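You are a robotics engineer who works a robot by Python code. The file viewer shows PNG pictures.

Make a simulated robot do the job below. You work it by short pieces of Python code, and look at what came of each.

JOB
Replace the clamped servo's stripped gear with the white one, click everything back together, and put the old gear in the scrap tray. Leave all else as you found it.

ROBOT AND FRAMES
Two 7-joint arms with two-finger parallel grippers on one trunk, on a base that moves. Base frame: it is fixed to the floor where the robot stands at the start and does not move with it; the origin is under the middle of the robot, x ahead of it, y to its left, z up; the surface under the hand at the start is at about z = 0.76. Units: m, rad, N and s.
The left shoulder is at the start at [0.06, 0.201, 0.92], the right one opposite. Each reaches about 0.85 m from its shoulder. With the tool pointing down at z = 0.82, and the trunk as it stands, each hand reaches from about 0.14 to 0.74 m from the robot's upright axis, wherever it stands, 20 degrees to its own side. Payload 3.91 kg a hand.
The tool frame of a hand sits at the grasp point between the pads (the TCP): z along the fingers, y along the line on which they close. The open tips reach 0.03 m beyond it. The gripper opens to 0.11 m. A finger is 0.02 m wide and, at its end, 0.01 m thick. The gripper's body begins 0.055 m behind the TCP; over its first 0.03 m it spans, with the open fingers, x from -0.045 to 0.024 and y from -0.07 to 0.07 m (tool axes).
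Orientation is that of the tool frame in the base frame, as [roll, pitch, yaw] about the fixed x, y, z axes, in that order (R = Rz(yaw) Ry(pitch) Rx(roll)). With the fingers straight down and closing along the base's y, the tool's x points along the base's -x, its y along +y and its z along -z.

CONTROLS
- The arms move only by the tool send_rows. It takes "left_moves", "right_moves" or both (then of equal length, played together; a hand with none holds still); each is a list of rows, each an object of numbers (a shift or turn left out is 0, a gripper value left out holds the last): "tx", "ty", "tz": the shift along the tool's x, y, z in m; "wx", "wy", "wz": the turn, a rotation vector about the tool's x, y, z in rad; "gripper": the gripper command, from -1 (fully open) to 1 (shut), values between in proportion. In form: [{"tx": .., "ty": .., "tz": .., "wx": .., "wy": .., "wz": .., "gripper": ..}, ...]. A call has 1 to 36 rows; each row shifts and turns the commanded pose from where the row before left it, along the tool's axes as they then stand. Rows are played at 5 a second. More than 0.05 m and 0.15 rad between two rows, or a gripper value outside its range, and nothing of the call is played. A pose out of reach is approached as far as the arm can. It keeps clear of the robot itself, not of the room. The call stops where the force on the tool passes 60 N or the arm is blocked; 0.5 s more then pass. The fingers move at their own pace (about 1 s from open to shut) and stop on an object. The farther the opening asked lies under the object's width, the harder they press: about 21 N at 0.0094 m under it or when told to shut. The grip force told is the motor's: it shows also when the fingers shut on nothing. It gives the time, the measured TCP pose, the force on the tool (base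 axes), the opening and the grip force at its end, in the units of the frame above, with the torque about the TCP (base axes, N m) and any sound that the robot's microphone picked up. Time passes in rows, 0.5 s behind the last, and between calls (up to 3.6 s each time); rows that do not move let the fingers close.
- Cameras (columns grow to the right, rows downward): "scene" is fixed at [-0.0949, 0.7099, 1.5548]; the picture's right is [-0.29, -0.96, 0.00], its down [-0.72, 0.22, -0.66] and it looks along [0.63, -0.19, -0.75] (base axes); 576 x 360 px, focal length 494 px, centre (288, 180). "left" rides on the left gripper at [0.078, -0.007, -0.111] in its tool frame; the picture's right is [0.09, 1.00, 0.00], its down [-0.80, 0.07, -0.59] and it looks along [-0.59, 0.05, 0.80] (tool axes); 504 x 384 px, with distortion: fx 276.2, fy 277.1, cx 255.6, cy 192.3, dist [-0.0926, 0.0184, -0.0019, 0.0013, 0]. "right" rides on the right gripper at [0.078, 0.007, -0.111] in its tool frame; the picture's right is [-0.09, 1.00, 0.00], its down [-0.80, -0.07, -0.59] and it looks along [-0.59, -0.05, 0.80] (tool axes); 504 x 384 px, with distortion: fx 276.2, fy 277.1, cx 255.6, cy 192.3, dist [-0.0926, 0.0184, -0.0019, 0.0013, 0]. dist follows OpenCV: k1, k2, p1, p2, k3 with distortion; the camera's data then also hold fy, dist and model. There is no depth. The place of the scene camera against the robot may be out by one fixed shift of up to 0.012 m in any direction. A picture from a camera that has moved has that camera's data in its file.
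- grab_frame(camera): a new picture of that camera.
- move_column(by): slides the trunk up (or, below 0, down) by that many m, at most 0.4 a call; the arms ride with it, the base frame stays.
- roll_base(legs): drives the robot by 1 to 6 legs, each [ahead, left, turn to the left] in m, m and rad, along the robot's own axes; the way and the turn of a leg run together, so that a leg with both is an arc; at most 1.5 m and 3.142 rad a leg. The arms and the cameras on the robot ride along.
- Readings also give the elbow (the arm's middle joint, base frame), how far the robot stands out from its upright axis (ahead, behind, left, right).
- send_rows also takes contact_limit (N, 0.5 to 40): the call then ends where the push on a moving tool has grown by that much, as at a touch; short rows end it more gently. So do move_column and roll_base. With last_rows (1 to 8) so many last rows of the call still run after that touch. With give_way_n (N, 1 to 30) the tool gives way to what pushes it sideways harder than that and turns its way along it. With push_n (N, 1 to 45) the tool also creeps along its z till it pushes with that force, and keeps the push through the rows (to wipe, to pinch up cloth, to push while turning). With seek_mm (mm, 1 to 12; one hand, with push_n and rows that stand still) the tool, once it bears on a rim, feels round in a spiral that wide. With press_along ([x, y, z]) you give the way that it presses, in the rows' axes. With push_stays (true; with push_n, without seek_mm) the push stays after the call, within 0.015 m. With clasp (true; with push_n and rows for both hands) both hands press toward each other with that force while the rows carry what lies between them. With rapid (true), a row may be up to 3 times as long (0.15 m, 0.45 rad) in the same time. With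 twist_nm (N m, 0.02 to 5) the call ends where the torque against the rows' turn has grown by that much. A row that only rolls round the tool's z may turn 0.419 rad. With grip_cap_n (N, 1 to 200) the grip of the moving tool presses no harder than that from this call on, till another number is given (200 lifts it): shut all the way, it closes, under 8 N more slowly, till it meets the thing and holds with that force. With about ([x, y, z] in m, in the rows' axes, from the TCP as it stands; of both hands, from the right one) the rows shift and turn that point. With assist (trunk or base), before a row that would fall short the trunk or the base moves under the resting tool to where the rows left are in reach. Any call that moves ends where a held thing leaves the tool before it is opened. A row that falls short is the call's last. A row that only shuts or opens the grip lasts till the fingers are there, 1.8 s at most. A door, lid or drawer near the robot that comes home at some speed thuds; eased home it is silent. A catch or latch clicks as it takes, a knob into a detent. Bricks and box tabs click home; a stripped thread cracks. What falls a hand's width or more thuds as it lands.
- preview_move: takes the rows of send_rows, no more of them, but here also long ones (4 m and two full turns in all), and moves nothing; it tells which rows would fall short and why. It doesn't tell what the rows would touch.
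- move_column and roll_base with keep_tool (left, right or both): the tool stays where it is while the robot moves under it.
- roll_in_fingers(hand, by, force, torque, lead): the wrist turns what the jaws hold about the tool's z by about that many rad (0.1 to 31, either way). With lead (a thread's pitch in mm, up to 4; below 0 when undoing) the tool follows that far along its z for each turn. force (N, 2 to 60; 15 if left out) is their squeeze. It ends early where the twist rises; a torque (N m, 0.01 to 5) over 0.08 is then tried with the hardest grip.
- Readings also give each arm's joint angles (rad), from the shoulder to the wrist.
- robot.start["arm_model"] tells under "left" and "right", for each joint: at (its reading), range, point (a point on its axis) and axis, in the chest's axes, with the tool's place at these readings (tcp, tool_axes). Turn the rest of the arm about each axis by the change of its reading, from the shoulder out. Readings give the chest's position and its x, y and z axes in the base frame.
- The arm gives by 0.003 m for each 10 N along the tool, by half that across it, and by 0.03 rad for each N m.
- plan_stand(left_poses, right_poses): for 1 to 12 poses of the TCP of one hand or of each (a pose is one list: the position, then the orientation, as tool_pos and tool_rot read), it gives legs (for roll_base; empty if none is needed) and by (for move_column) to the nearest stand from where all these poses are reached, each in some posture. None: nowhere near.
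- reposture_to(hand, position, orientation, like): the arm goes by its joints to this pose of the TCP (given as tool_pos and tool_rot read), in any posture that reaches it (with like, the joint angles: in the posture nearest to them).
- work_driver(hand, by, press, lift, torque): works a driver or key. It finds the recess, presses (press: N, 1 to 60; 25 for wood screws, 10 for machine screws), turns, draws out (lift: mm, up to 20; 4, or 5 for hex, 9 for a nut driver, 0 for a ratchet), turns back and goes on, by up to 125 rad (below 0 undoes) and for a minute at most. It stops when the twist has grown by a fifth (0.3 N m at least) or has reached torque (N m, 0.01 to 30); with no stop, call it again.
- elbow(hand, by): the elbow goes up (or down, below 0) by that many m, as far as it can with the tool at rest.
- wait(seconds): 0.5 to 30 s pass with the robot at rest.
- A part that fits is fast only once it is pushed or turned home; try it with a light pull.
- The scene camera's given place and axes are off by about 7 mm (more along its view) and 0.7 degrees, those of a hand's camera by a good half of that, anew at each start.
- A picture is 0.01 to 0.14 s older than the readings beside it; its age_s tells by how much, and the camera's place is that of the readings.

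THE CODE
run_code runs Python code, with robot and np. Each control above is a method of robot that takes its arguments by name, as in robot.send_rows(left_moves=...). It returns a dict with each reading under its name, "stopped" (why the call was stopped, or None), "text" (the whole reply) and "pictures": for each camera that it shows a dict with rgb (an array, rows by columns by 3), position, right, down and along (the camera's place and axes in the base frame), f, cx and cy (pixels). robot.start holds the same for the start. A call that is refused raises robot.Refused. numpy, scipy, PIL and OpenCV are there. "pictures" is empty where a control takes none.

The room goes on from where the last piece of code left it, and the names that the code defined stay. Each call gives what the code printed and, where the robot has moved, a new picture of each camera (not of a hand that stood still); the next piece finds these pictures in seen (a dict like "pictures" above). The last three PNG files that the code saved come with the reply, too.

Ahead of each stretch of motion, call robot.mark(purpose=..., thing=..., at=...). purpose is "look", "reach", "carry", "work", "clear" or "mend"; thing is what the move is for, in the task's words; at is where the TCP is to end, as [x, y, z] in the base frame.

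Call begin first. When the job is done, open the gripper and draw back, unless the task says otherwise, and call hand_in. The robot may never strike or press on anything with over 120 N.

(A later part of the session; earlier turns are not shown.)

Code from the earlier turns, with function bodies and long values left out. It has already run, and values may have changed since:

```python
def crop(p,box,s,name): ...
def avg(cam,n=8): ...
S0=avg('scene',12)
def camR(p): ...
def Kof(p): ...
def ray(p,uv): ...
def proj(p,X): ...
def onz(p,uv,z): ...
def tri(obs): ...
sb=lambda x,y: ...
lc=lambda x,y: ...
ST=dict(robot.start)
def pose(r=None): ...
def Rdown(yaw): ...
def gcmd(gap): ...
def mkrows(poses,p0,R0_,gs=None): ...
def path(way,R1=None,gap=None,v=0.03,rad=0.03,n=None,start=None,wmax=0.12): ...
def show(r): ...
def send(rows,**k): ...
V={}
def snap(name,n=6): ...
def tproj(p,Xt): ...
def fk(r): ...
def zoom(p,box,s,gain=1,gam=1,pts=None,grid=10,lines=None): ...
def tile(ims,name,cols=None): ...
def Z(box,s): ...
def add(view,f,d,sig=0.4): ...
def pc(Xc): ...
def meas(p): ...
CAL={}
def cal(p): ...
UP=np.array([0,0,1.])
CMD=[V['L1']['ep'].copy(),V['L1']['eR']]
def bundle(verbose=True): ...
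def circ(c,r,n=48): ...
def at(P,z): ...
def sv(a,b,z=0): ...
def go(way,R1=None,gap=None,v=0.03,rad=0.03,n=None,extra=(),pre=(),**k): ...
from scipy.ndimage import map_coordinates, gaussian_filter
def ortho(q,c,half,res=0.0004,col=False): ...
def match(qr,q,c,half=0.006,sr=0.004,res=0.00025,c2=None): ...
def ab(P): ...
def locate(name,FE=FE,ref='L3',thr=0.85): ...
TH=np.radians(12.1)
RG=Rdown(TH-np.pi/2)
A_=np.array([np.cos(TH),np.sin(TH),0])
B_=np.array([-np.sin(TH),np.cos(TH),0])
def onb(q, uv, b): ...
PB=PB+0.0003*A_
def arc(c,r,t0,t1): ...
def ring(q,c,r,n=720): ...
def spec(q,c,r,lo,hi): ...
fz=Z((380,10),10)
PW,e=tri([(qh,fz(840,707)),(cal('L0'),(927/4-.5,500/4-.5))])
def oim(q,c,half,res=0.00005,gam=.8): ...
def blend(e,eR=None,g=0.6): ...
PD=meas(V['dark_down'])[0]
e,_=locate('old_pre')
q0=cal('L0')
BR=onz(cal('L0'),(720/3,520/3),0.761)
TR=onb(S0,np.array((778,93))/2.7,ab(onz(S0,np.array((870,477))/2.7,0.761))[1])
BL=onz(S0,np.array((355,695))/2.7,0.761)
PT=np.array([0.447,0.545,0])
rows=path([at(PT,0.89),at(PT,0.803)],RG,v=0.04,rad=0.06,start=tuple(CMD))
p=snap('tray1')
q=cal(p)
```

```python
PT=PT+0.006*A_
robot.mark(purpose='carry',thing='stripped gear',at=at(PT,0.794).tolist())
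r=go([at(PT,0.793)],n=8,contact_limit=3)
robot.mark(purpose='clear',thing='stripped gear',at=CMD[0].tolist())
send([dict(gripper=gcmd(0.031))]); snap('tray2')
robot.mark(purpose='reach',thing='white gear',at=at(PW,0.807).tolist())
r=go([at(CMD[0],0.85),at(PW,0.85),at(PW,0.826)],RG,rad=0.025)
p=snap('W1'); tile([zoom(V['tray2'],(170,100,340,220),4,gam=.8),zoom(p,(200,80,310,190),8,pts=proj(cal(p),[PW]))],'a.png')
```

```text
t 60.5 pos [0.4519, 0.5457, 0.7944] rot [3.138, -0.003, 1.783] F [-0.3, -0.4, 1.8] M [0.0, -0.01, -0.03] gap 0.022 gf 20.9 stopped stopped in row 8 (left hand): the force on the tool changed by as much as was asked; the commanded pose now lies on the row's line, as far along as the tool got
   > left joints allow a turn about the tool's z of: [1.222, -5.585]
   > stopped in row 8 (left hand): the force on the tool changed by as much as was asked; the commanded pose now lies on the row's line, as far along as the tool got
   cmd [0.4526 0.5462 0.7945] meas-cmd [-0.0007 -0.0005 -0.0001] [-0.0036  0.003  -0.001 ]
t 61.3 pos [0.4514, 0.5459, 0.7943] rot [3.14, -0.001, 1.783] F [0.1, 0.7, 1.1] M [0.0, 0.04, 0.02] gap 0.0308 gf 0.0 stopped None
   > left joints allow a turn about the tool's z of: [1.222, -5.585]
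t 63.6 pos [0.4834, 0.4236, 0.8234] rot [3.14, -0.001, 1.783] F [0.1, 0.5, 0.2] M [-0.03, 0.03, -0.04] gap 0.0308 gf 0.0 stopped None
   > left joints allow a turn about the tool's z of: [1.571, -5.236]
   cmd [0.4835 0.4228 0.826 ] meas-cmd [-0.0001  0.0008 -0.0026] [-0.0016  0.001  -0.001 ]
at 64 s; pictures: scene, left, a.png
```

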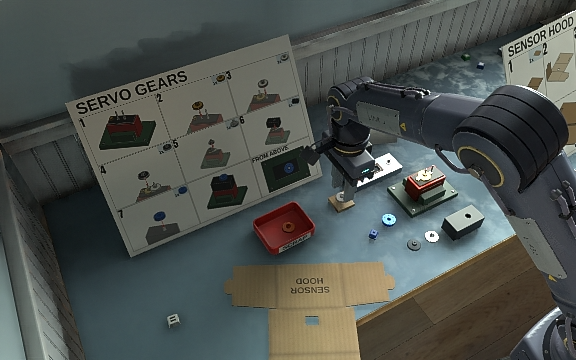

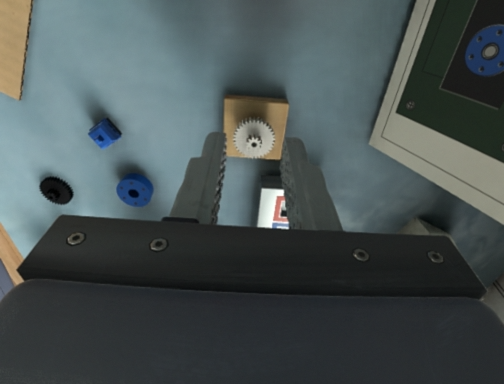

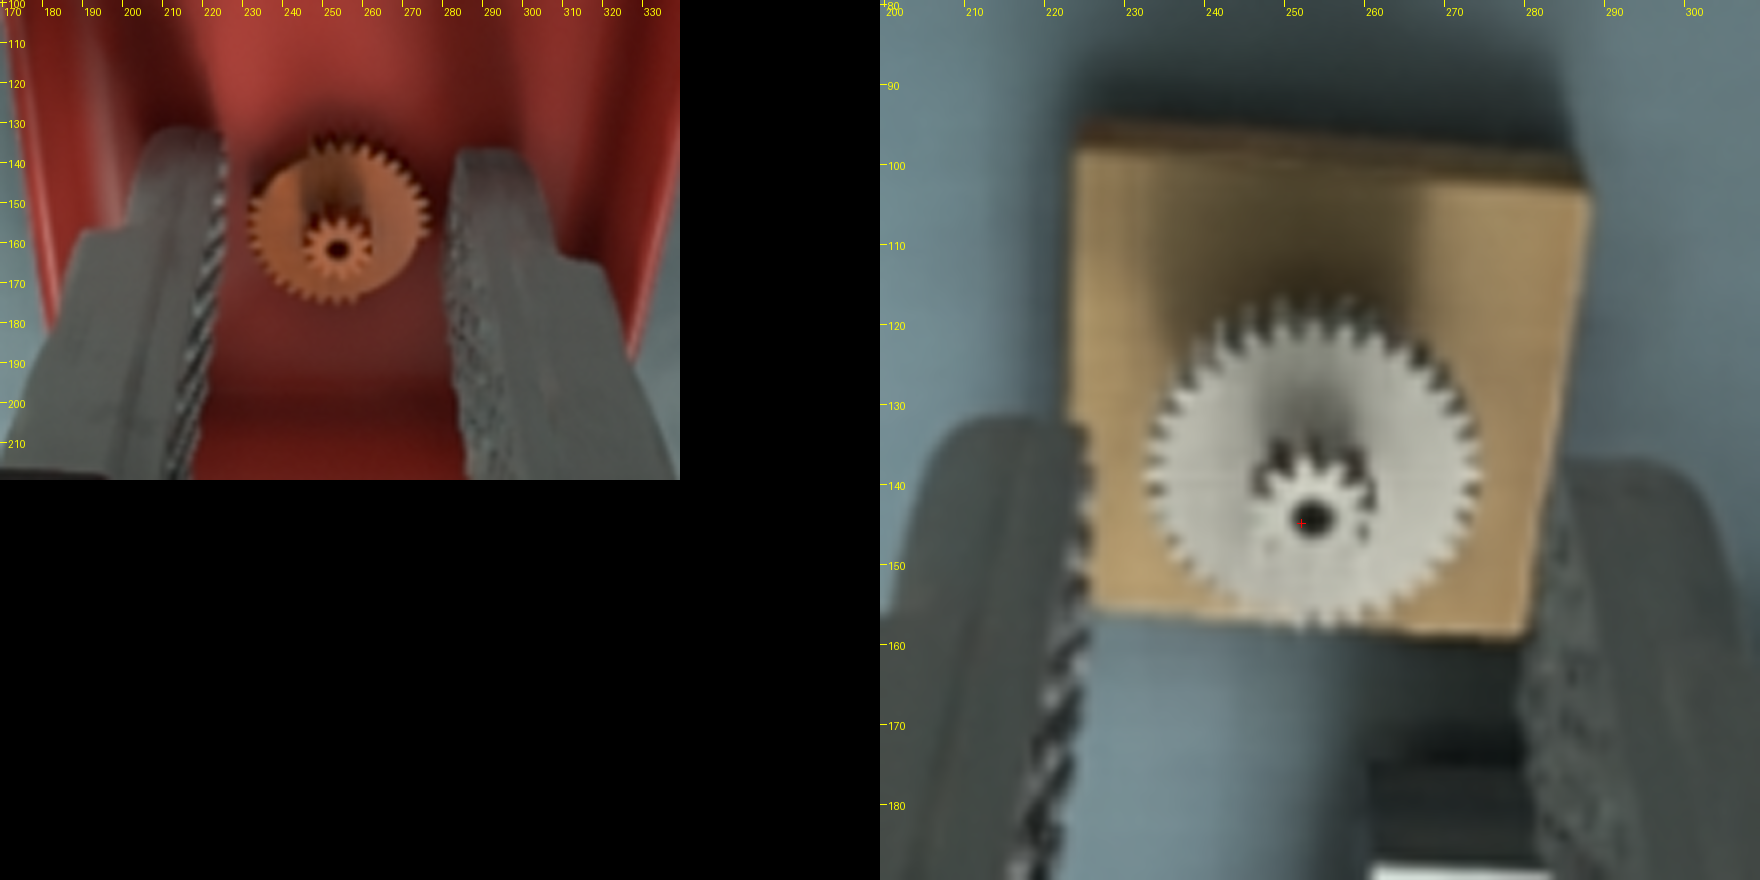

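```python
from scipy.optimize import minimize
from scipy.ndimage import spline_filter
def harm(q,c,r,N,mask=None,img=None):
    t=np.arange(544)*2*np.pi/544
    Xw=c+r*(np.cos(t)[:,None]*A_+np.sin(t)[:,None]*B_); uv=pc((Xw-q['position'])@q['_R'])
    s=map_coordinates(q['_s'],[uv[:,1],uv[:,0]],order=3,prefilter=False)
    s=s-gaussian_filter(s,544/N*0.6,mode='wrap')
    w=np.ones_like(t) if mask is None else mask(t)
    return np.sum(w*s*np.exp(-1j*N*t))/w.sum()
def prep(q,ch=(1/3,1/3,1/3)):
    q=cal(q) if isinstance(q,str) else q; q['_R']=camR(q); q['_s']=spline_filter(q['rgbf']@np.array(ch),3); return q
def gfit(q,c,N=34,r=0.0119,mask=None,span=0.0016):
    g=np.arange(-span,span+1e-9,0.0002)
    f=lambda x:-abs(harm(q,c+x[0]*A_+x[1]*B_,r,N,mask))
    b=min(((f((x,y)),x,y) for x in g for y in g))
    s=minimize(f,b[1:],method='Nelder-Mead',options=dict(xatol=1e-5,initial_simplex=np.array(b[1:])+np.array([[0,0],[1e-4,0],[0,1e-4]])))
    c=c+s.x[0]*A_+s.x[1]*B_; h=harm(q,c,r,N,mask)
    rs=r+np.linspace(-.0016,.0016,33); pr=np.array([(harm(q,c,x,N,mask)*np.conj(h)/abs(h)).real for x in rs]); w=np.clip(pr-0.3*pr.max(),0,None)
    return c,abs(h),np.degrees(-np.angle(h)/N),(w*rs).sum()/w.sum()
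def rep(n,c,ch=(1/3,1/3,1/3),**k):
    o=gfit(prep(n,ch),c,**k); print(n,'N',k.get('N',34),(ab(o[0])*1000).round(2),'amp %.1f phase %.2f r %.2f'%(o[1],o[2],o[3]*1000)); return o
RED=(1,0,-1)
for N in (33,34,35): rep('old_pre',sv(0,0,0.827),RED,N=N,span=0.0006)
rep('L6',sv(0,0,0.827),RED)
for n in ['old_pre','L6']:
    rep(n,sv(0,0,0.8338),(1,0,0),N=12,r=0.0042,span=.0006); rep(n,sv(0,0.016,0.8283),(.5,.5,0),N=12,r=0.0042,span=.0006); rep(n,sv(0,0.016,0.8215),(.5,.5,-.5),span=.0008)
qw=cal('W1'); PW,e=tri([(cal('horn_down'),fz(840,707)),(qw,Z((90,80),8)(1312,519)),(cal('L0'),(927/4-.5,500/4-.5))]); print(ab(PW),e)
PW=onz(qw,Z((90,80),8)(1312,519),PW[2]); print(ab(PW))
for N in (33,34,35): rep('W1',PW-UP*0.0068,(0,0,1),N=N)
for N in (11,12,13): rep('W1',PW,N=N,r=0.0042,span=.0006)
rep('horn_down',PW-UP*0.0068,span=0.002);rep('horn_down',PW,N=12,r=0.0042)
```

```text
old_pre N 33 [ -0.09   0.07 827.  ] amp 1.6 phase 1.42 r 12.35
old_pre N 34 [  0.47  -0.15 827.  ] amp 1.1 phase -4.54 r 12.44
old_pre N 35 [  0.     0.29 827.  ] amp 0.6 phase 5.01 r 12.40
L6 N 34 [  0.43  -0.34 827.  ] amp 0.7 phase -4.69 r 12.49
old_pre N 12 [  0.15   0.1  833.8 ] amp 8.8 phase 0.38 r 4.46
old_pre N 12 [  0.28  15.7  828.3 ] amp 10.9 phase -2.58 r 4.38
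old_pre N 34 [  0.27  15.47 821.5 ] amp 2.7 phase 4.22 r 12.40
L6 N 12 [  0.18   0.01 833.8 ] amp 6.8 phase 0.70 r 4.46
L6 N 12 [  0.3   15.67 828.3 ] amp 9.0 phase -2.60 r 4.39
L6 N 34 [  0.26  15.42 821.5 ] amp 3.4 phase 4.11 r 12.39
[0.0602 0.1676 0.7851] [0.0005, 0.0001, 0.0005]
[0.0603 0.1676 0.7851]
W1 N 33 [ 60.41 167.31 778.28] amp 10.1 phase -3.74 r 12.25
W1 N 34 [ 60.12 166.8  778.28] amp 4.8 phase -1.86 r 12.58
W1 N 35 [ 59.87 168.48 778.28] amp 2.9 phase 2.95 r 12.43
W1 N 11 [ 60.25 167.62 785.08] amp 11.2 phase 4.56 r 4.20
W1 N 12 [ 60.06 167.29 785.08] amp 8.3 phase 9.73 r 4.50
W1 N 13 [ 59.93 167.01 785.08] amp 5.3 phase -13.25 r 4.79
horn_down N 34 [ 60.93 168.53 778.28] amp 9.5 phase 4.14 r 12.57
horn_down N 12 [ 60.74 167.67 785.08] amp 14.4 phase -13.98 r 4.38
at 64 s; pictures: none, as the robot has not moved
```

```python
for n in ['old_pre','L6']:
    for r_ in (0.0116,0.0121): rep(n,sv(0,0,0.827),(1,0,0),N=33,r=r_,span=.0006)
    rep(n,sv(0,0,0.8335),(1,0,0),N=11,r=0.0040,span=.0006); rep(n,sv(0,0.016,0.828),(.5,.5,0),N=11,r=0.0040,span=.0006); rep(n,sv(0,0.016,0.8215),(.5,.5,0),N=33,span=.0006)
for n in ['dark_pre','L5']:
    rep(n,sv(0,0.016,0.8325),N=33,span=.0006); rep(n,sv(0,0.016,0.839),N=11,r=0.004,span=.0006)
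for n in ['out_pre','L4']: rep(n,sv(0,0,0.838),N=33,span=.0006)
for n in ['W1','horn_down']:
    for r_ in (0.0116,0.0121): rep(n,PW-UP*0.0065,(0,0,1),N=33,r=r_)
    rep(n,PW,N=11,r=0.004)
tile([oim(cal('old_pre'),sv(0,0,0.827),0.017),oim(qw,PW-UP*0.0065,0.017)],'b.png')
```

```text
old_pre N 33 [ -0.08   0.04 827.  ] amp 7.7 phase 1.60 r 12.08
old_pre N 33 [ -0.12  -0.01 827.  ] amp 9.7 phase 1.61 r 12.09
old_pre N 11 [ -0.28   0.28 833.5 ] amp 11.0 phase -12.82 r 4.15
old_pre N 11 [  0.29  16.18 828.  ] amp 11.4 phase -11.64 r 4.09
old_pre N 33 [  0.26  15.9  821.5 ] amp 6.1 phase 1.49 r 12.07
L6 N 33 [ -0.07   0.02 827.  ] amp 7.3 phase 1.53 r 12.09
L6 N 33 [ -0.09  -0.01 827.  ] amp 9.2 phase 1.65 r 12.10
L6 N 11 [ -0.32   0.24 833.5 ] amp 9.9 phase -12.91 r 4.19
L6 N 11 [  0.21  16.15 828.  ] amp 9.1 phase -12.03 r 4.16
L6 N 33 [  0.33  15.89 821.5 ] amp 8.1 phase 1.70 r 12.09
dark_pre N 33 [ -0.47  15.88 832.5 ] amp 4.1 phase 0.14 r 12.27
dark_pre N 11 [ -0.05  16.22 839.  ] amp 6.1 phase -11.62 r 4.08
L5 N 33 [ -0.61  15.81 832.5 ] amp 3.6 phase -0.26 r 12.38
L5 N 11 [ -0.12  15.99 839.  ] amp 5.3 phase -11.60 r 4.16
out_pre N 33 [  0.39   0.05 838.  ] amp 15.3 phase 1.46 r 12.13
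L4 N 33 [  0.26   0.25 838.  ] amp 14.7 phase 1.44 r 12.12
W1 N 33 [ 60.41 167.49 778.58] amp 7.4 phase -3.74 r 12.22
W1 N 33 [ 60.39 167.42 778.58] amp 11.6 phase -3.72 r 12.24
W1 N 11 [ 60.28 167.67 785.08] amp 10.8 phase 4.90 r 4.16
horn_down N 33 [ 60.65 167.96 778.58] amp 15.1 phase -3.77 r 12.24
horn_down N 33 [ 60.7  167.92 778.58] amp 25.3 phase -3.78 r 12.24
horn_down N 11 [ 60.35 167.98 785.08] amp 21.0 phase 4.73 r 4.07
at 64 s; pictures: b.png
```

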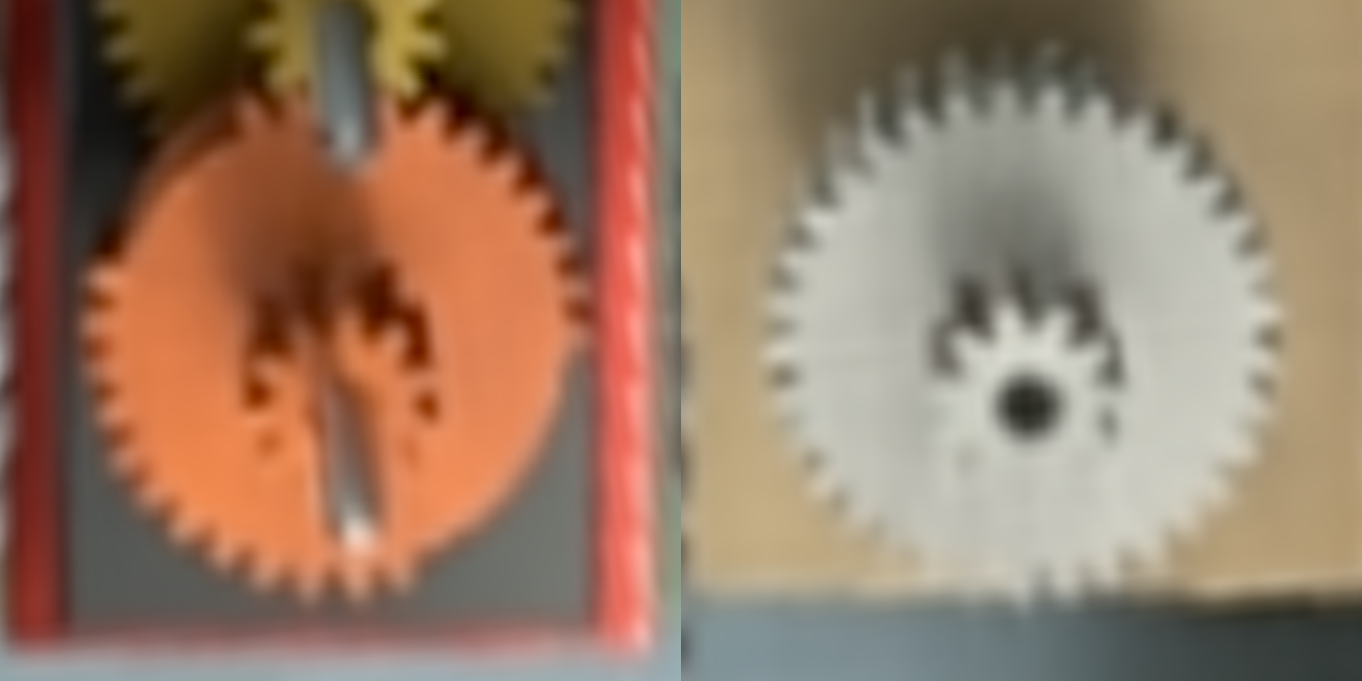

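```python
blend(*meas(V['W1']),g=0.7)
PW=sv(0.0603,0.1680,0.786); RW=Rdown(TH-np.pi/2+np.radians(16.4))
tgt=at(PW-0.0003*B_,0.8053)
r=go([tgt],RW,gap=0.035,n=5)
p=snap('W2'); e,eR=meas(p); print(ab(e),np.degrees((RG.inv()*eR).as_rotvec()))
for z in (0.778,0.7795,0.781): rep('W2',at(PW,z),(0,0,1),N=33,r=0.0121)
def intool(n,Xw): q=cal(n); return q['tR'].inv().apply(Xw-q['tp'])
print('old in tool',intool('old_pre',sv(-0.0001,0,0.827)))
e2=meas(V['out_rel'])[0]; rep('out_rel',at(e2-0.0015*B_,e2[2]-0.0261),(1,0,0),N=33,r=0.0121)
tile([zoom(V[n],(210,110,300,190),9) for n in ['W2','tray2']],'a.png')
```

```text
t 64.8 pos [0.4852, 0.4215, 0.8058] rot [-3.14, 0.004, 2.068] F [0.9, 0.2, -0.9] M [0.0, 0.02, -0.03] gap 0.0347 gf 0.0 stopped None
   > left joints allow a turn about the tool's z of: [1.92, -5.061]
   cmd [0.4844 0.423  0.8053] meas-cmd [ 0.0008 -0.0015  0.0005] [ 0.0016 -0.004   0.0002]
[0.0601 0.1665 0.8066] [  0.0564  -0.1335 -16.4232]
W2 N 33 [ 61.05 166.2  778.  ] amp 14.2 phase -3.74 r 12.35
W2 N 33 [ 60.75 166.97 779.5 ] amp 15.0 phase -3.75 r 12.21
W2 N 33 [ 60.44 167.73 781.  ] amp 15.4 phase -3.75 r 12.08
old in tool [-0.0013 -0.0002  0.0252]
out_rel N 33 [-96.23  63.21 764.87] amp 13.1 phase 1.45 r 12.11
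at 65 s; pictures: scene, left, a.png
```

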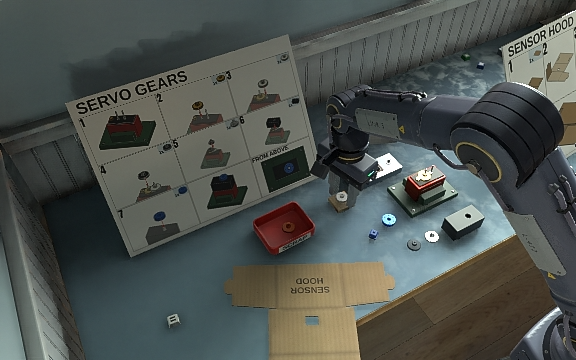

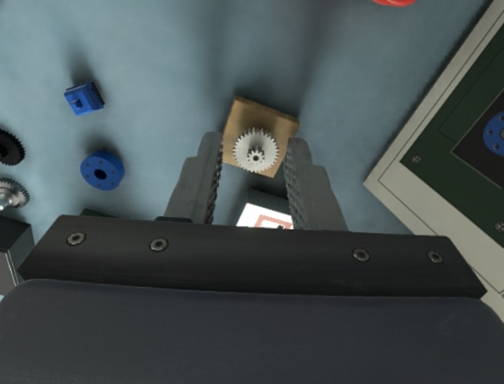

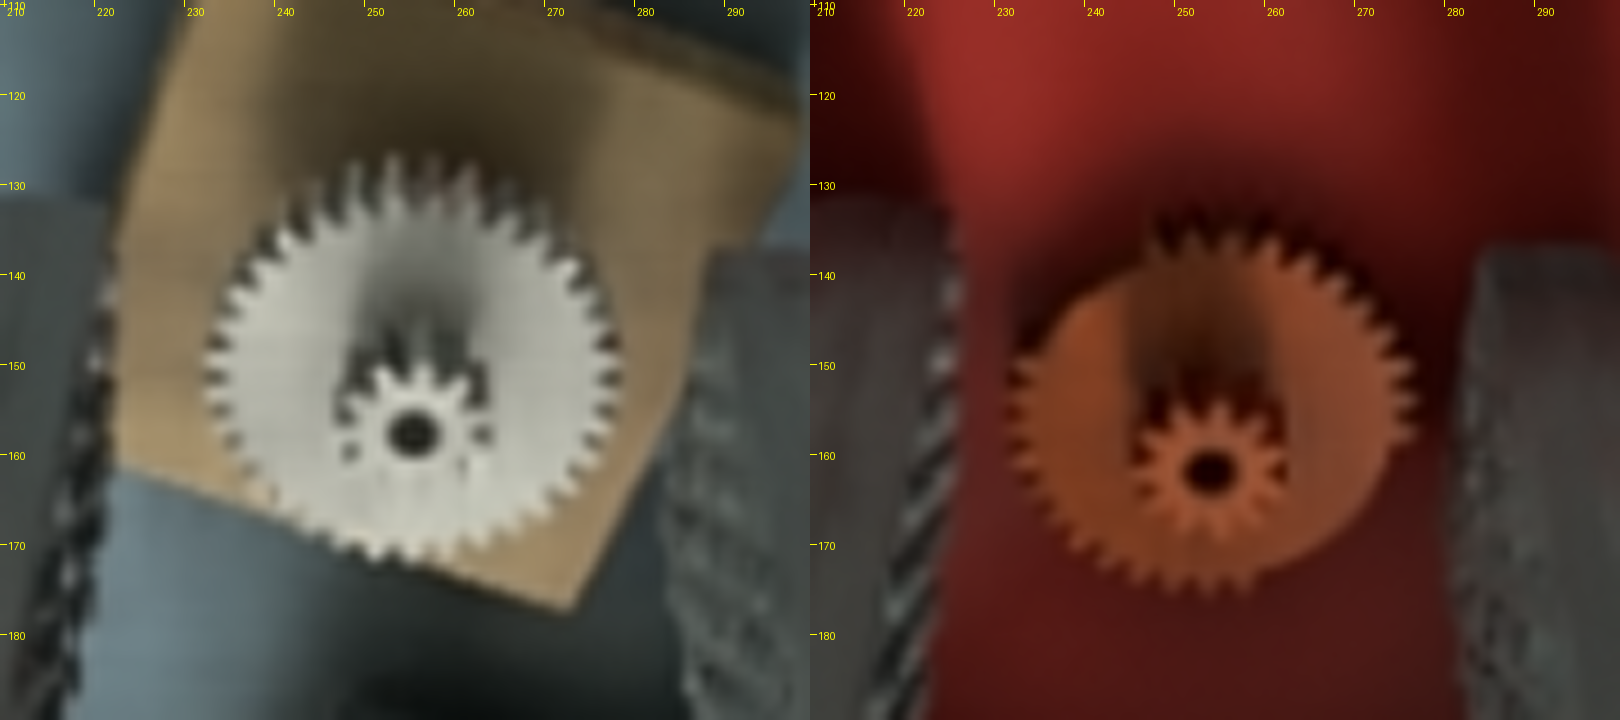

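```python
send([dict(gripper=1.0)]); snap('W_grip')
assert 0.019<ST['left_finger_gap']<0.026
robot.mark(purpose='carry',thing='white gear',at=at(PB,0.877).tolist())
r=go([at(CMD[0],0.825)],n=6,contact_limit=15)
snap('W_up'); tile([zoom(V[n],(210,80,300,190),8) for n in ['W_grip','W_up']],'a.png')
```

```text
t 65.6 pos [0.4854, 0.422, 0.8057] rot [-3.14, 0.004, 2.068] F [-0.8, 0.6, -0.5] M [-0.02, -0.03, -0.03] gap 0.0226 gf 20.8 stopped None
   > left joints allow a turn about the tool's z of: [1.92, -5.061]
t 67.2 pos [0.484, 0.4223, 0.8257] rot [-3.14, 0.004, 2.068] F [0.3, -0.3, 0.3] M [-0.01, 0.01, 0.04] gap 0.0226 gf 21.2 stopped None
   > left joints allow a turn about the tool's z of: [1.92, -5.061]
   cmd [0.4844 0.423  0.825 ] meas-cmd [-0.0004 -0.0007  0.0007] [ 0.0016 -0.004   0.0002]
at 67 s; pictures: scene, left, a.png
```

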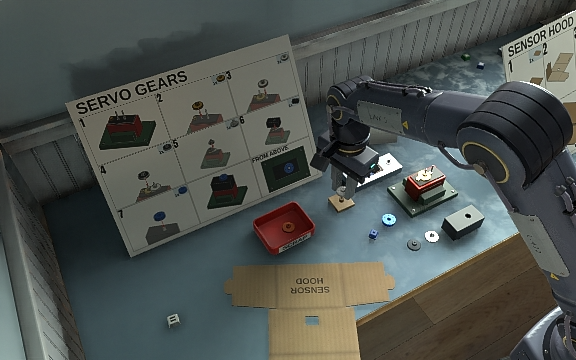

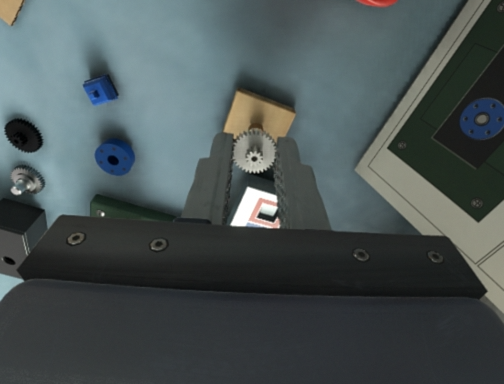

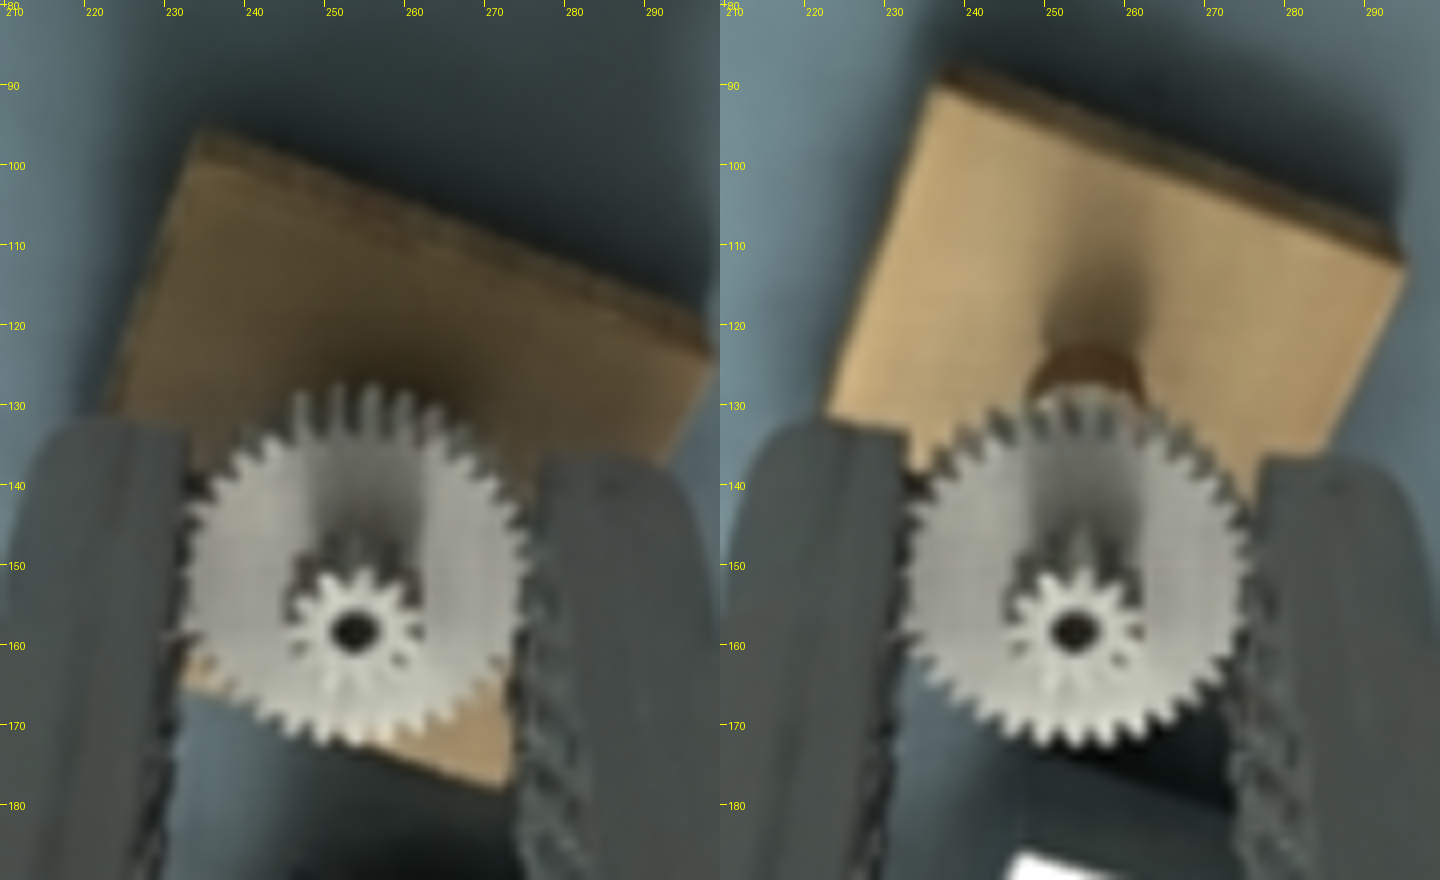

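```python
def darkspot(n,uv,R=4.2):
    a=V[n]['rgbf'].mean(2); u,v=uv
    for it in range(6):
        g=np.arange(-R,R+.01,.1);x,y=np.meshgrid(g,g);s=map_coordinates(a,[v+y,u+x],order=3);m=x*x+y*y<R*R
        lo=s[m].min();hi=np.percentile(s[m],75);w=np.clip((lo+hi)/2+0.1*(hi-lo)-s,0,0.3*(hi-lo))*m;u+=(w*x).sum()/w.sum();v+=(w*y).sum()/w.sum()
    return np.array([u,v])
def toolpt(uv,z):
    M=CAL['cR'].as_matrix();q=dict(V['L3'],position=CAL['ct'],right=M[:,0],down=M[:,1],along=M[:,2]);return onz(q,tuple(uv),z)
uo=darkspot('old_up',(253.6,161.8));uw=darkspot('W_up',(253.9,158.3));ud=darkspot('dark_up',(253.4,160))
HO=toolpt(uo,0.0188);HW=toolpt(uw,0.0193);HD=toolpt(ud,0.0193);print(uo,uw,ud,HO,HW,HD)
def world(n,Xt): q=cal(n);return q['tp']+q['tR'].apply(Xt)
print('old hole at grip',ab(world('old_grip',HO)),'dark',ab(world('dark_grip',HD)))
print('pinB',ab(onb(cal('old_pre'),(253.4,171.7),0)),ab(onb(cal('dark_pre'),(252.2,188),0)),'pinA',ab(onb(cal('old_pre'),(255.9,141.5),0.016)),ab(onb(cal('dark_pre'),(254.5,161.7),0.016)))
MK=lambda t:(abs(np.sin(t))>0.45)*1.0
for dz in (0.0248,0.0258,0.0268): 
    o=rep('W_up',world('W_up',[0.001,0,dz]),(0,0,1),N=33,r=0.0121,mask=MK); print(intool('W_up',o[0]))
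blend(*meas(V['W_up']),g=0.5)
tgt=at(PB-RG.apply([HW[0],HW[1],0]),0.877)
r=go([at(CMD[0],0.893),at(tgt,0.893),tgt],RG,rad=0.05)
snap('W3'); locate('W3'); print('bore',ab(world('W3',HW+[0,0,0.0105]))*1000)
rep('W3',world('W3',HW+[0,0,0.0065]),(0,0,1),N=33,r=0.0121,mask=MK,span=.0006)
zoom(V['W3'],(210,60,300,190),8).save('a.png')
```

```text
[253.7631 161.9691] [253.8762 158.5266] [253.5265 159.9312] [-0.001   0.      0.0188] [ 0.0008 -0.0001  0.0193] [-0.     -0.0002  0.0193]
old hole at grip [-0.0002  0.0002  0.8336] dark [0.0002 0.0161 0.839 ]
pinB [-0.0001  0.      0.8425] [-0.0001  0.      0.8424] pinA [-0.0002  0.016   0.8405] [-0.      0.016   0.8407]
W_up N 33 [ 59.24 168.31 800.83] amp 16.5 phase -3.48 r 12.09
[ 0.0011 -0.0001  0.0248]
W_up N 33 [ 59.44 167.78 799.83] amp 16.4 phase -3.51 r 12.18
[ 0.0005 -0.0001  0.0258]
W_up N 33 [ 59.64 167.26 798.83] amp 16.1 phase -3.53 r 12.27
[-0.0001 -0.      0.0268]
t 69.8 pos [0.459, 0.2452, 0.8791] rot [-3.14, -0.001, 1.78] F [0.9, 0.2, 0.3] M [0.03, -0.04, -0.01] gap 0.0226 gf 21.1 stopped None
   > left joints allow a turn about the tool's z of: [2.094, -4.887]
   cmd [0.4608 0.2456 0.877 ] meas-cmd [-0.0018 -0.0004  0.0021] [0.0016 0.001  0.002 ]
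W3 n 8 rms px 0.11 pos [0.459  0.2453 0.8784] ab mm [ -1.8   -0.74 878.36] tilt [0.0026 0.0024 0.0003] vs meas [ 0.0007 -0.0001 -0.0005]
bore [ -1.9517   0.1828 848.5668]
W3 N 33 [ -1.93  -0.13 852.57] amp 14.5 phase 1.73 r 12.11
at 70 s; pictures: scene, left, a.png
```

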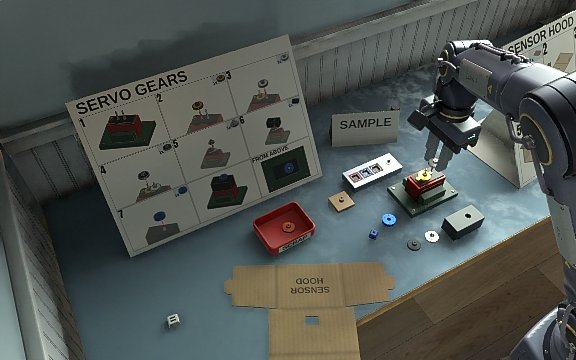

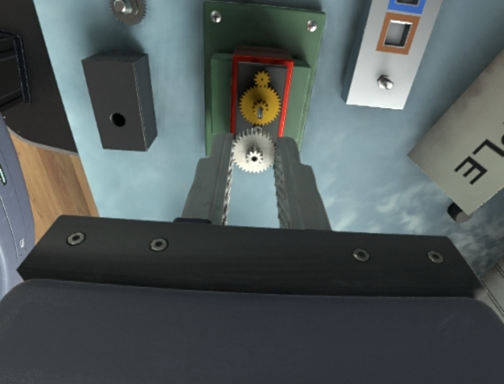

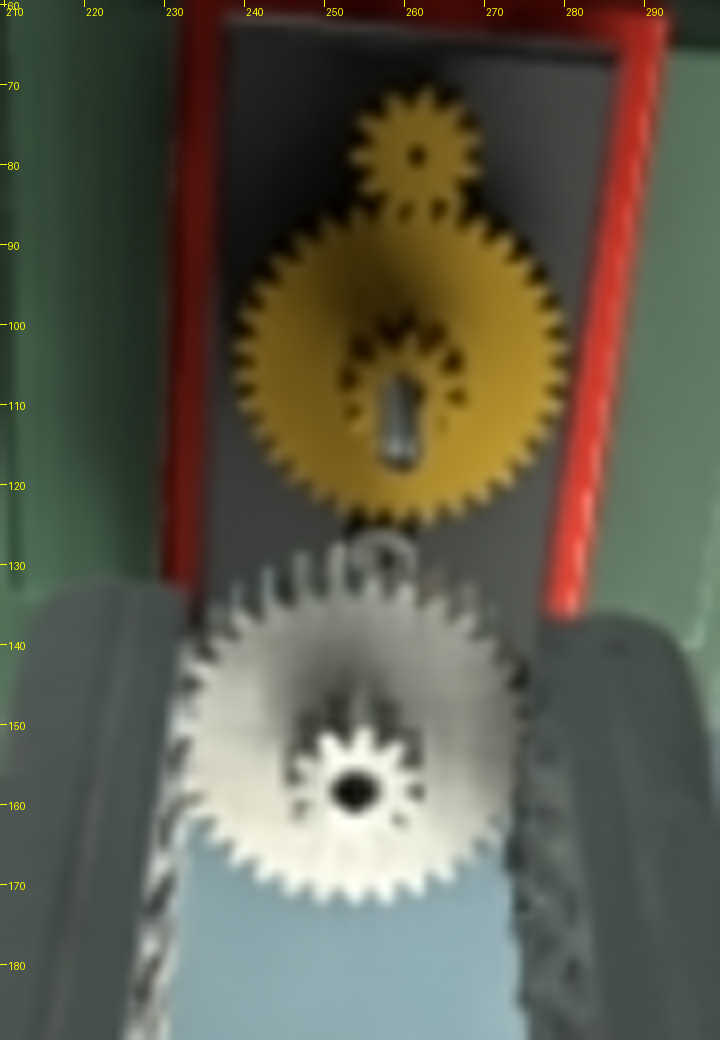

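```python
def rel(da,db,dz,**k): return go([CMD[0]+da*A_+db*B_+dz*UP],**k)
r=rel(0.0017,0,-0.0035,n=3)
snap('W4'); locate('W4'); print('bore',ab(world('W4',HW+[0,0,0.0105]))*1000)
```

```text
t 70.8 pos [0.4611, 0.246, 0.874] rot [-3.141, -0.001, 1.781] F [0.4, 0.0, 0.0] M [-0.01, 0.02, 0.0] gap 0.0226 gf 21.0 stopped None
   > left joints allow a turn about the tool's z of: [2.094, -4.887]
   cmd [0.4625 0.2459 0.8735] meas-cmd [-0.0014  0.0001  0.0005] [0.0006 0.001  0.001 ]
W4 n 8 rms px 0.16 pos [0.4614 0.2456 0.8747] ab mm [  0.67  -0.96 874.68] tilt [ 0.0017  0.0016 -0.0013] vs meas [ 0.0003 -0.0009  0.0004]
bore [  0.5411  -0.0619 844.8773]
at 71 s; pictures: scene, left
```

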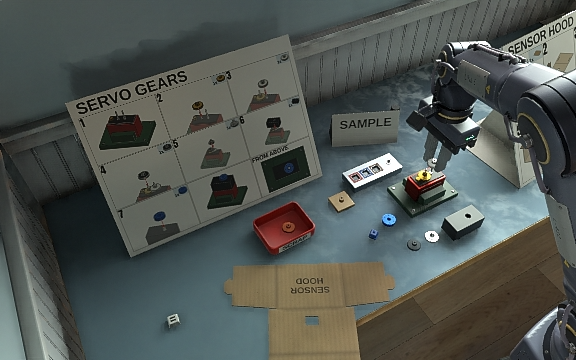

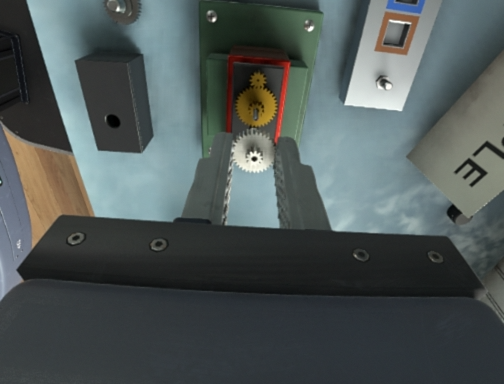

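```python
CMD[0]=V['W4']['ep'].copy()
robot.mark(purpose='work',thing='white gear',at=at(CMD[0],0.8528).tolist())
p1=CMD[0]-0.0003*A_-0.002*UP
r=go([p1,at(p1-0.0003*B_,0.8515)],n=14,rad=0.001,contact_limit=4)
snap('W5'); locate('W5'); print('bore',ab(world('W5',HW+[0,0,0.0105]))*1000)
zoom(V['W5'],(210,60,300,190),8).save('a.png')
```

```text
t 72.5 pos [0.4614, 0.2454, 0.8695] rot [-3.138, -0.003, 1.781] F [-1.6, 1.6, -1.0] M [0.04, 0.08, 0.02] gap 0.0226 gf 20.9 stopped stopped in row 6 (left hand): the force on the tool changed by as much as was asked; the commanded pose now lies on the row's line, as far along as the tool got
   > left joints allow a turn about the tool's z of: [2.094, -4.887]
   > stopped in row 6 (left hand): the force on the tool changed by as much as was asked; the commanded pose now lies on the row's line, as far along as the tool got
   cmd [0.4614 0.2455 0.8695] meas-cmd [ 0.     -0.0001  0.    ] [0.0036 0.003  0.001 ]
W5 n 8 rms px 0.11 pos [0.4613 0.2454 0.8706] ab mm [  0.54  -1.11 870.6 ] tilt [ 0.0035  0.004  -0.0012] vs meas [ 0.     -0.0001  0.0006]
bore [  0.3583  -0.1406 840.7993]
at 72 s; pictures: scene, left, a.png
```

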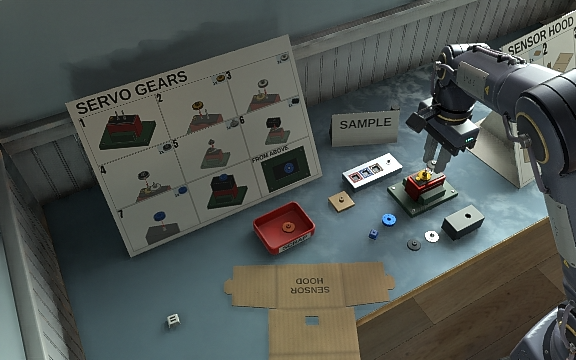

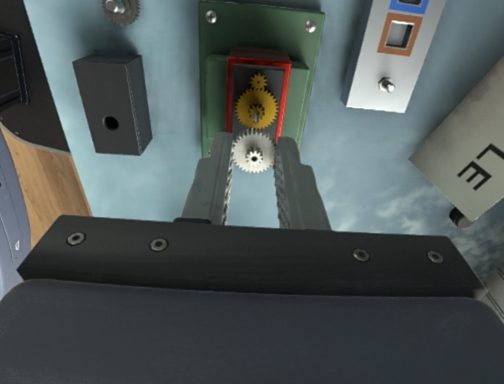

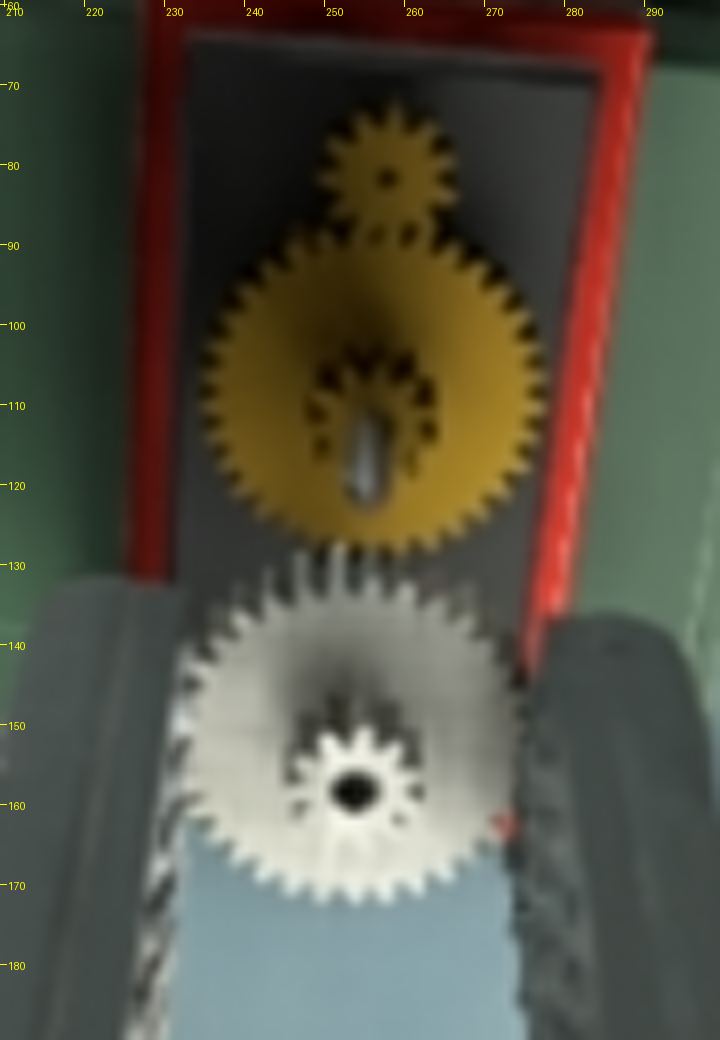

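```python
CMD[0]=V['W5']['ep'].copy()
p1=CMD[0]-0.0003*A_+0.0003*B_-0.001*UP
r=go([p1,at(p1,0.8515)],n=12,rad=0.001,contact_limit=6)
snap('W6'); locate('W6'); print('bore',ab(world('W6',HW+[0,0,0.0105]))*1000)
zoom(V['W6'],(210,60,300,190),8).save('a.png')
```

```text
t 75.0 pos [0.4603, 0.2452, 0.8523] rot [-3.141, 0.0, 1.78] F [0.1, -0.9, 2.5] M [-0.05, -0.02, -0.02] gap 0.0226 gf 20.9 stopped None
   > left joints allow a turn about the tool's z of: [2.094, -4.887]
   cmd [0.461  0.2456 0.8515] meas-cmd [-0.0007 -0.0004  0.0008] [0.0006 0.     0.002 ]
W6 n 8 rms px 0.18 pos [0.4609 0.2457 0.8527] ab mm [  0.18  -0.69 852.68] tilt [0.002  0.0008 0.0002] vs meas [-0.0001  0.0001  0.0002]
bore [  0.0453   0.1815 822.8825]
at 75 s; pictures: scene, left, a.png
```

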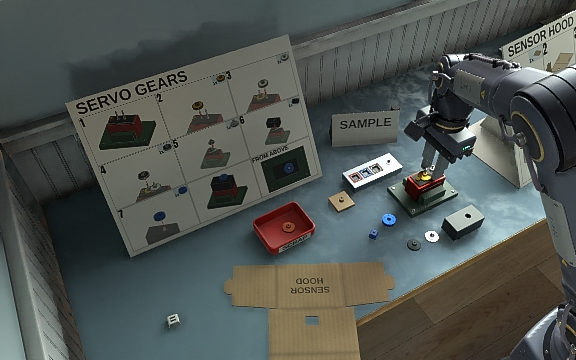

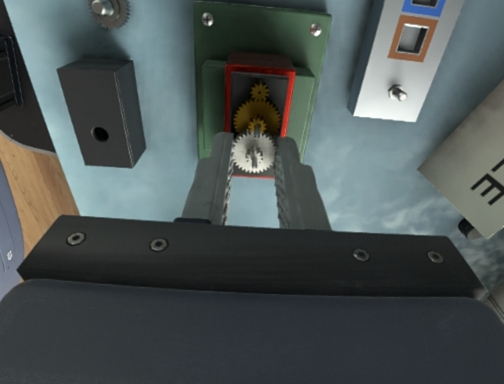

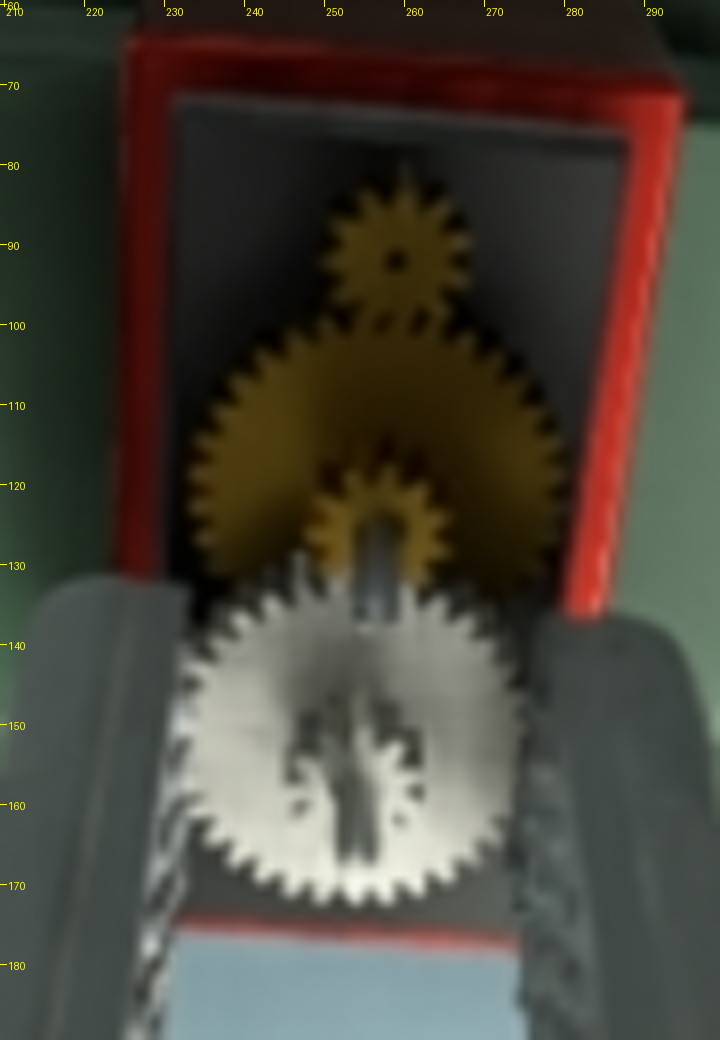

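```python
r=rel(0,0,-0.0018,n=2,extra=[{},{}])
snap('W7'); locate('W7'); print('bore',ab(world('W7',HW+[0,0,0.0105]))*1000)
rep('W7',sv(0,0,0.827),(0,0,1),N=33,r=0.0121,mask=MK,span=.0006)
```

```text
t 75.9 pos [0.4602, 0.2453, 0.8523] rot [3.142, -0.002, 1.783] F [-0.3, 1.5, 7.9] M [-0.01, 0.01, -0.01] gap 0.0226 gf 21.0 stopped None
   > left joints allow a turn about the tool's z of: [2.094, -4.712]
   cmd [0.461  0.2456 0.8497] meas-cmd [-0.0008 -0.0003  0.0026] [ 0.0004  0.002  -0.001 ]
W7 n 6 rms px 0.1 pos [0.4608 0.2457 0.8527] ab mm [  0.13  -0.67 852.69] tilt [-0.0001  0.0018 -0.0013] vs meas [0.0009 0.0005 0.0008]
bore [  0.0533   0.2285 822.8909]
W7 N 33 [  0.06  -0.05 827.  ] amp 19.7 phase 1.73 r 12.14
at 76 s; pictures: scene
```

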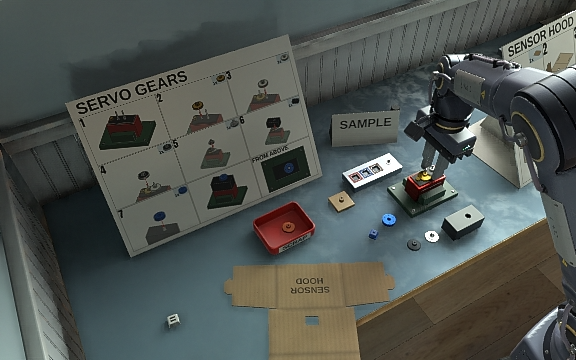

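```python
robot.mark(purpose='clear',thing='white gear',at=at(CMD[0],0.8527).tolist())
r=rel(0,0,0.0028,n=1,extra=[dict(gripper=gcmd(0.034))])
snap('W8'); locate('W8'); rep('W8',sv(0,0,0.827),(0,0,1),N=33,r=0.0121,span=.0006); rep('W8',sv(0,0,0.8335),N=11,r=0.004,span=.0006)
blend(V['W8']['ep'],V['W8']['eR'])
robot.mark(purpose='reach',thing='dark gear',at=at(PD,0.791).tolist())
r=go([at(CMD[0],0.892),at(PD,0.892),at(PD,0.805)],RG,rad=0.022)
p=snap('D1'); e=meas(p)[0]; print(ab(PD),ab(e))
o1=rep('dark_rel',at(PD,0.7648),N=33,r=0.0121); o2=rep('D1',at(PD,0.7648),N=33,r=0.0121)
tile([zoom(V[n],(210,60,300,190),8,gam=.8) for n in ['W8','D1']],'a.png')
```

```text
t 76.8 pos [0.4598, 0.2451, 0.8524] rot [-3.14, -0.002, 1.783] F [0.0, -0.4, -0.4] M [-0.02, 0.01, 0.01] gap 0.0338 gf 0.1 stopped None
   > left joints allow a turn about the tool's z of: [2.094, -4.887]
   cmd [0.461  0.2456 0.8525] meas-cmd [-0.0012 -0.0005 -0.0001] [ 0.0016  0.002  -0.001 ]
W8 n 8 rms px 0.14 pos [0.4605 0.2456 0.8528] ab mm [ -0.25  -0.76 852.78] tilt [ 0.002   0.0016 -0.0009] vs meas [0.0009 0.0006 0.0008]
W8 N 33 [ -0.08   0.02 827.  ] amp 23.1 phase 1.73 r 12.16
W8 N 11 [ -0.22   0.24 833.5 ] amp 14.3 phase -12.58 r 4.05
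t 79.6 pos [0.3479, 0.3284, 0.8068] rot [-3.14, -0.002, 1.783] F [0.0, -0.4, -0.9] M [0.03, -0.03, -0.03] gap 0.0338 gf 0.0 stopped None
   > left joints allow a turn about the tool's z of: [1.745, -5.411]
   cmd [0.3463 0.3291 0.805 ] meas-cmd [ 0.0016 -0.0007  0.0018] [ 0.0016  0.002  -0.001 ]
[-0.0944  0.1048  0.791 ] [-0.0941  0.1039  0.8063]
dark_rel N 33 [-95.21 103.78 764.8 ] amp 5.9 phase -1.11 r 12.32
D1 N 33 [-95.03 103.75 764.8 ] amp 5.4 phase -1.11 r 12.27
at 80 s; pictures: scene, left, a.png
```

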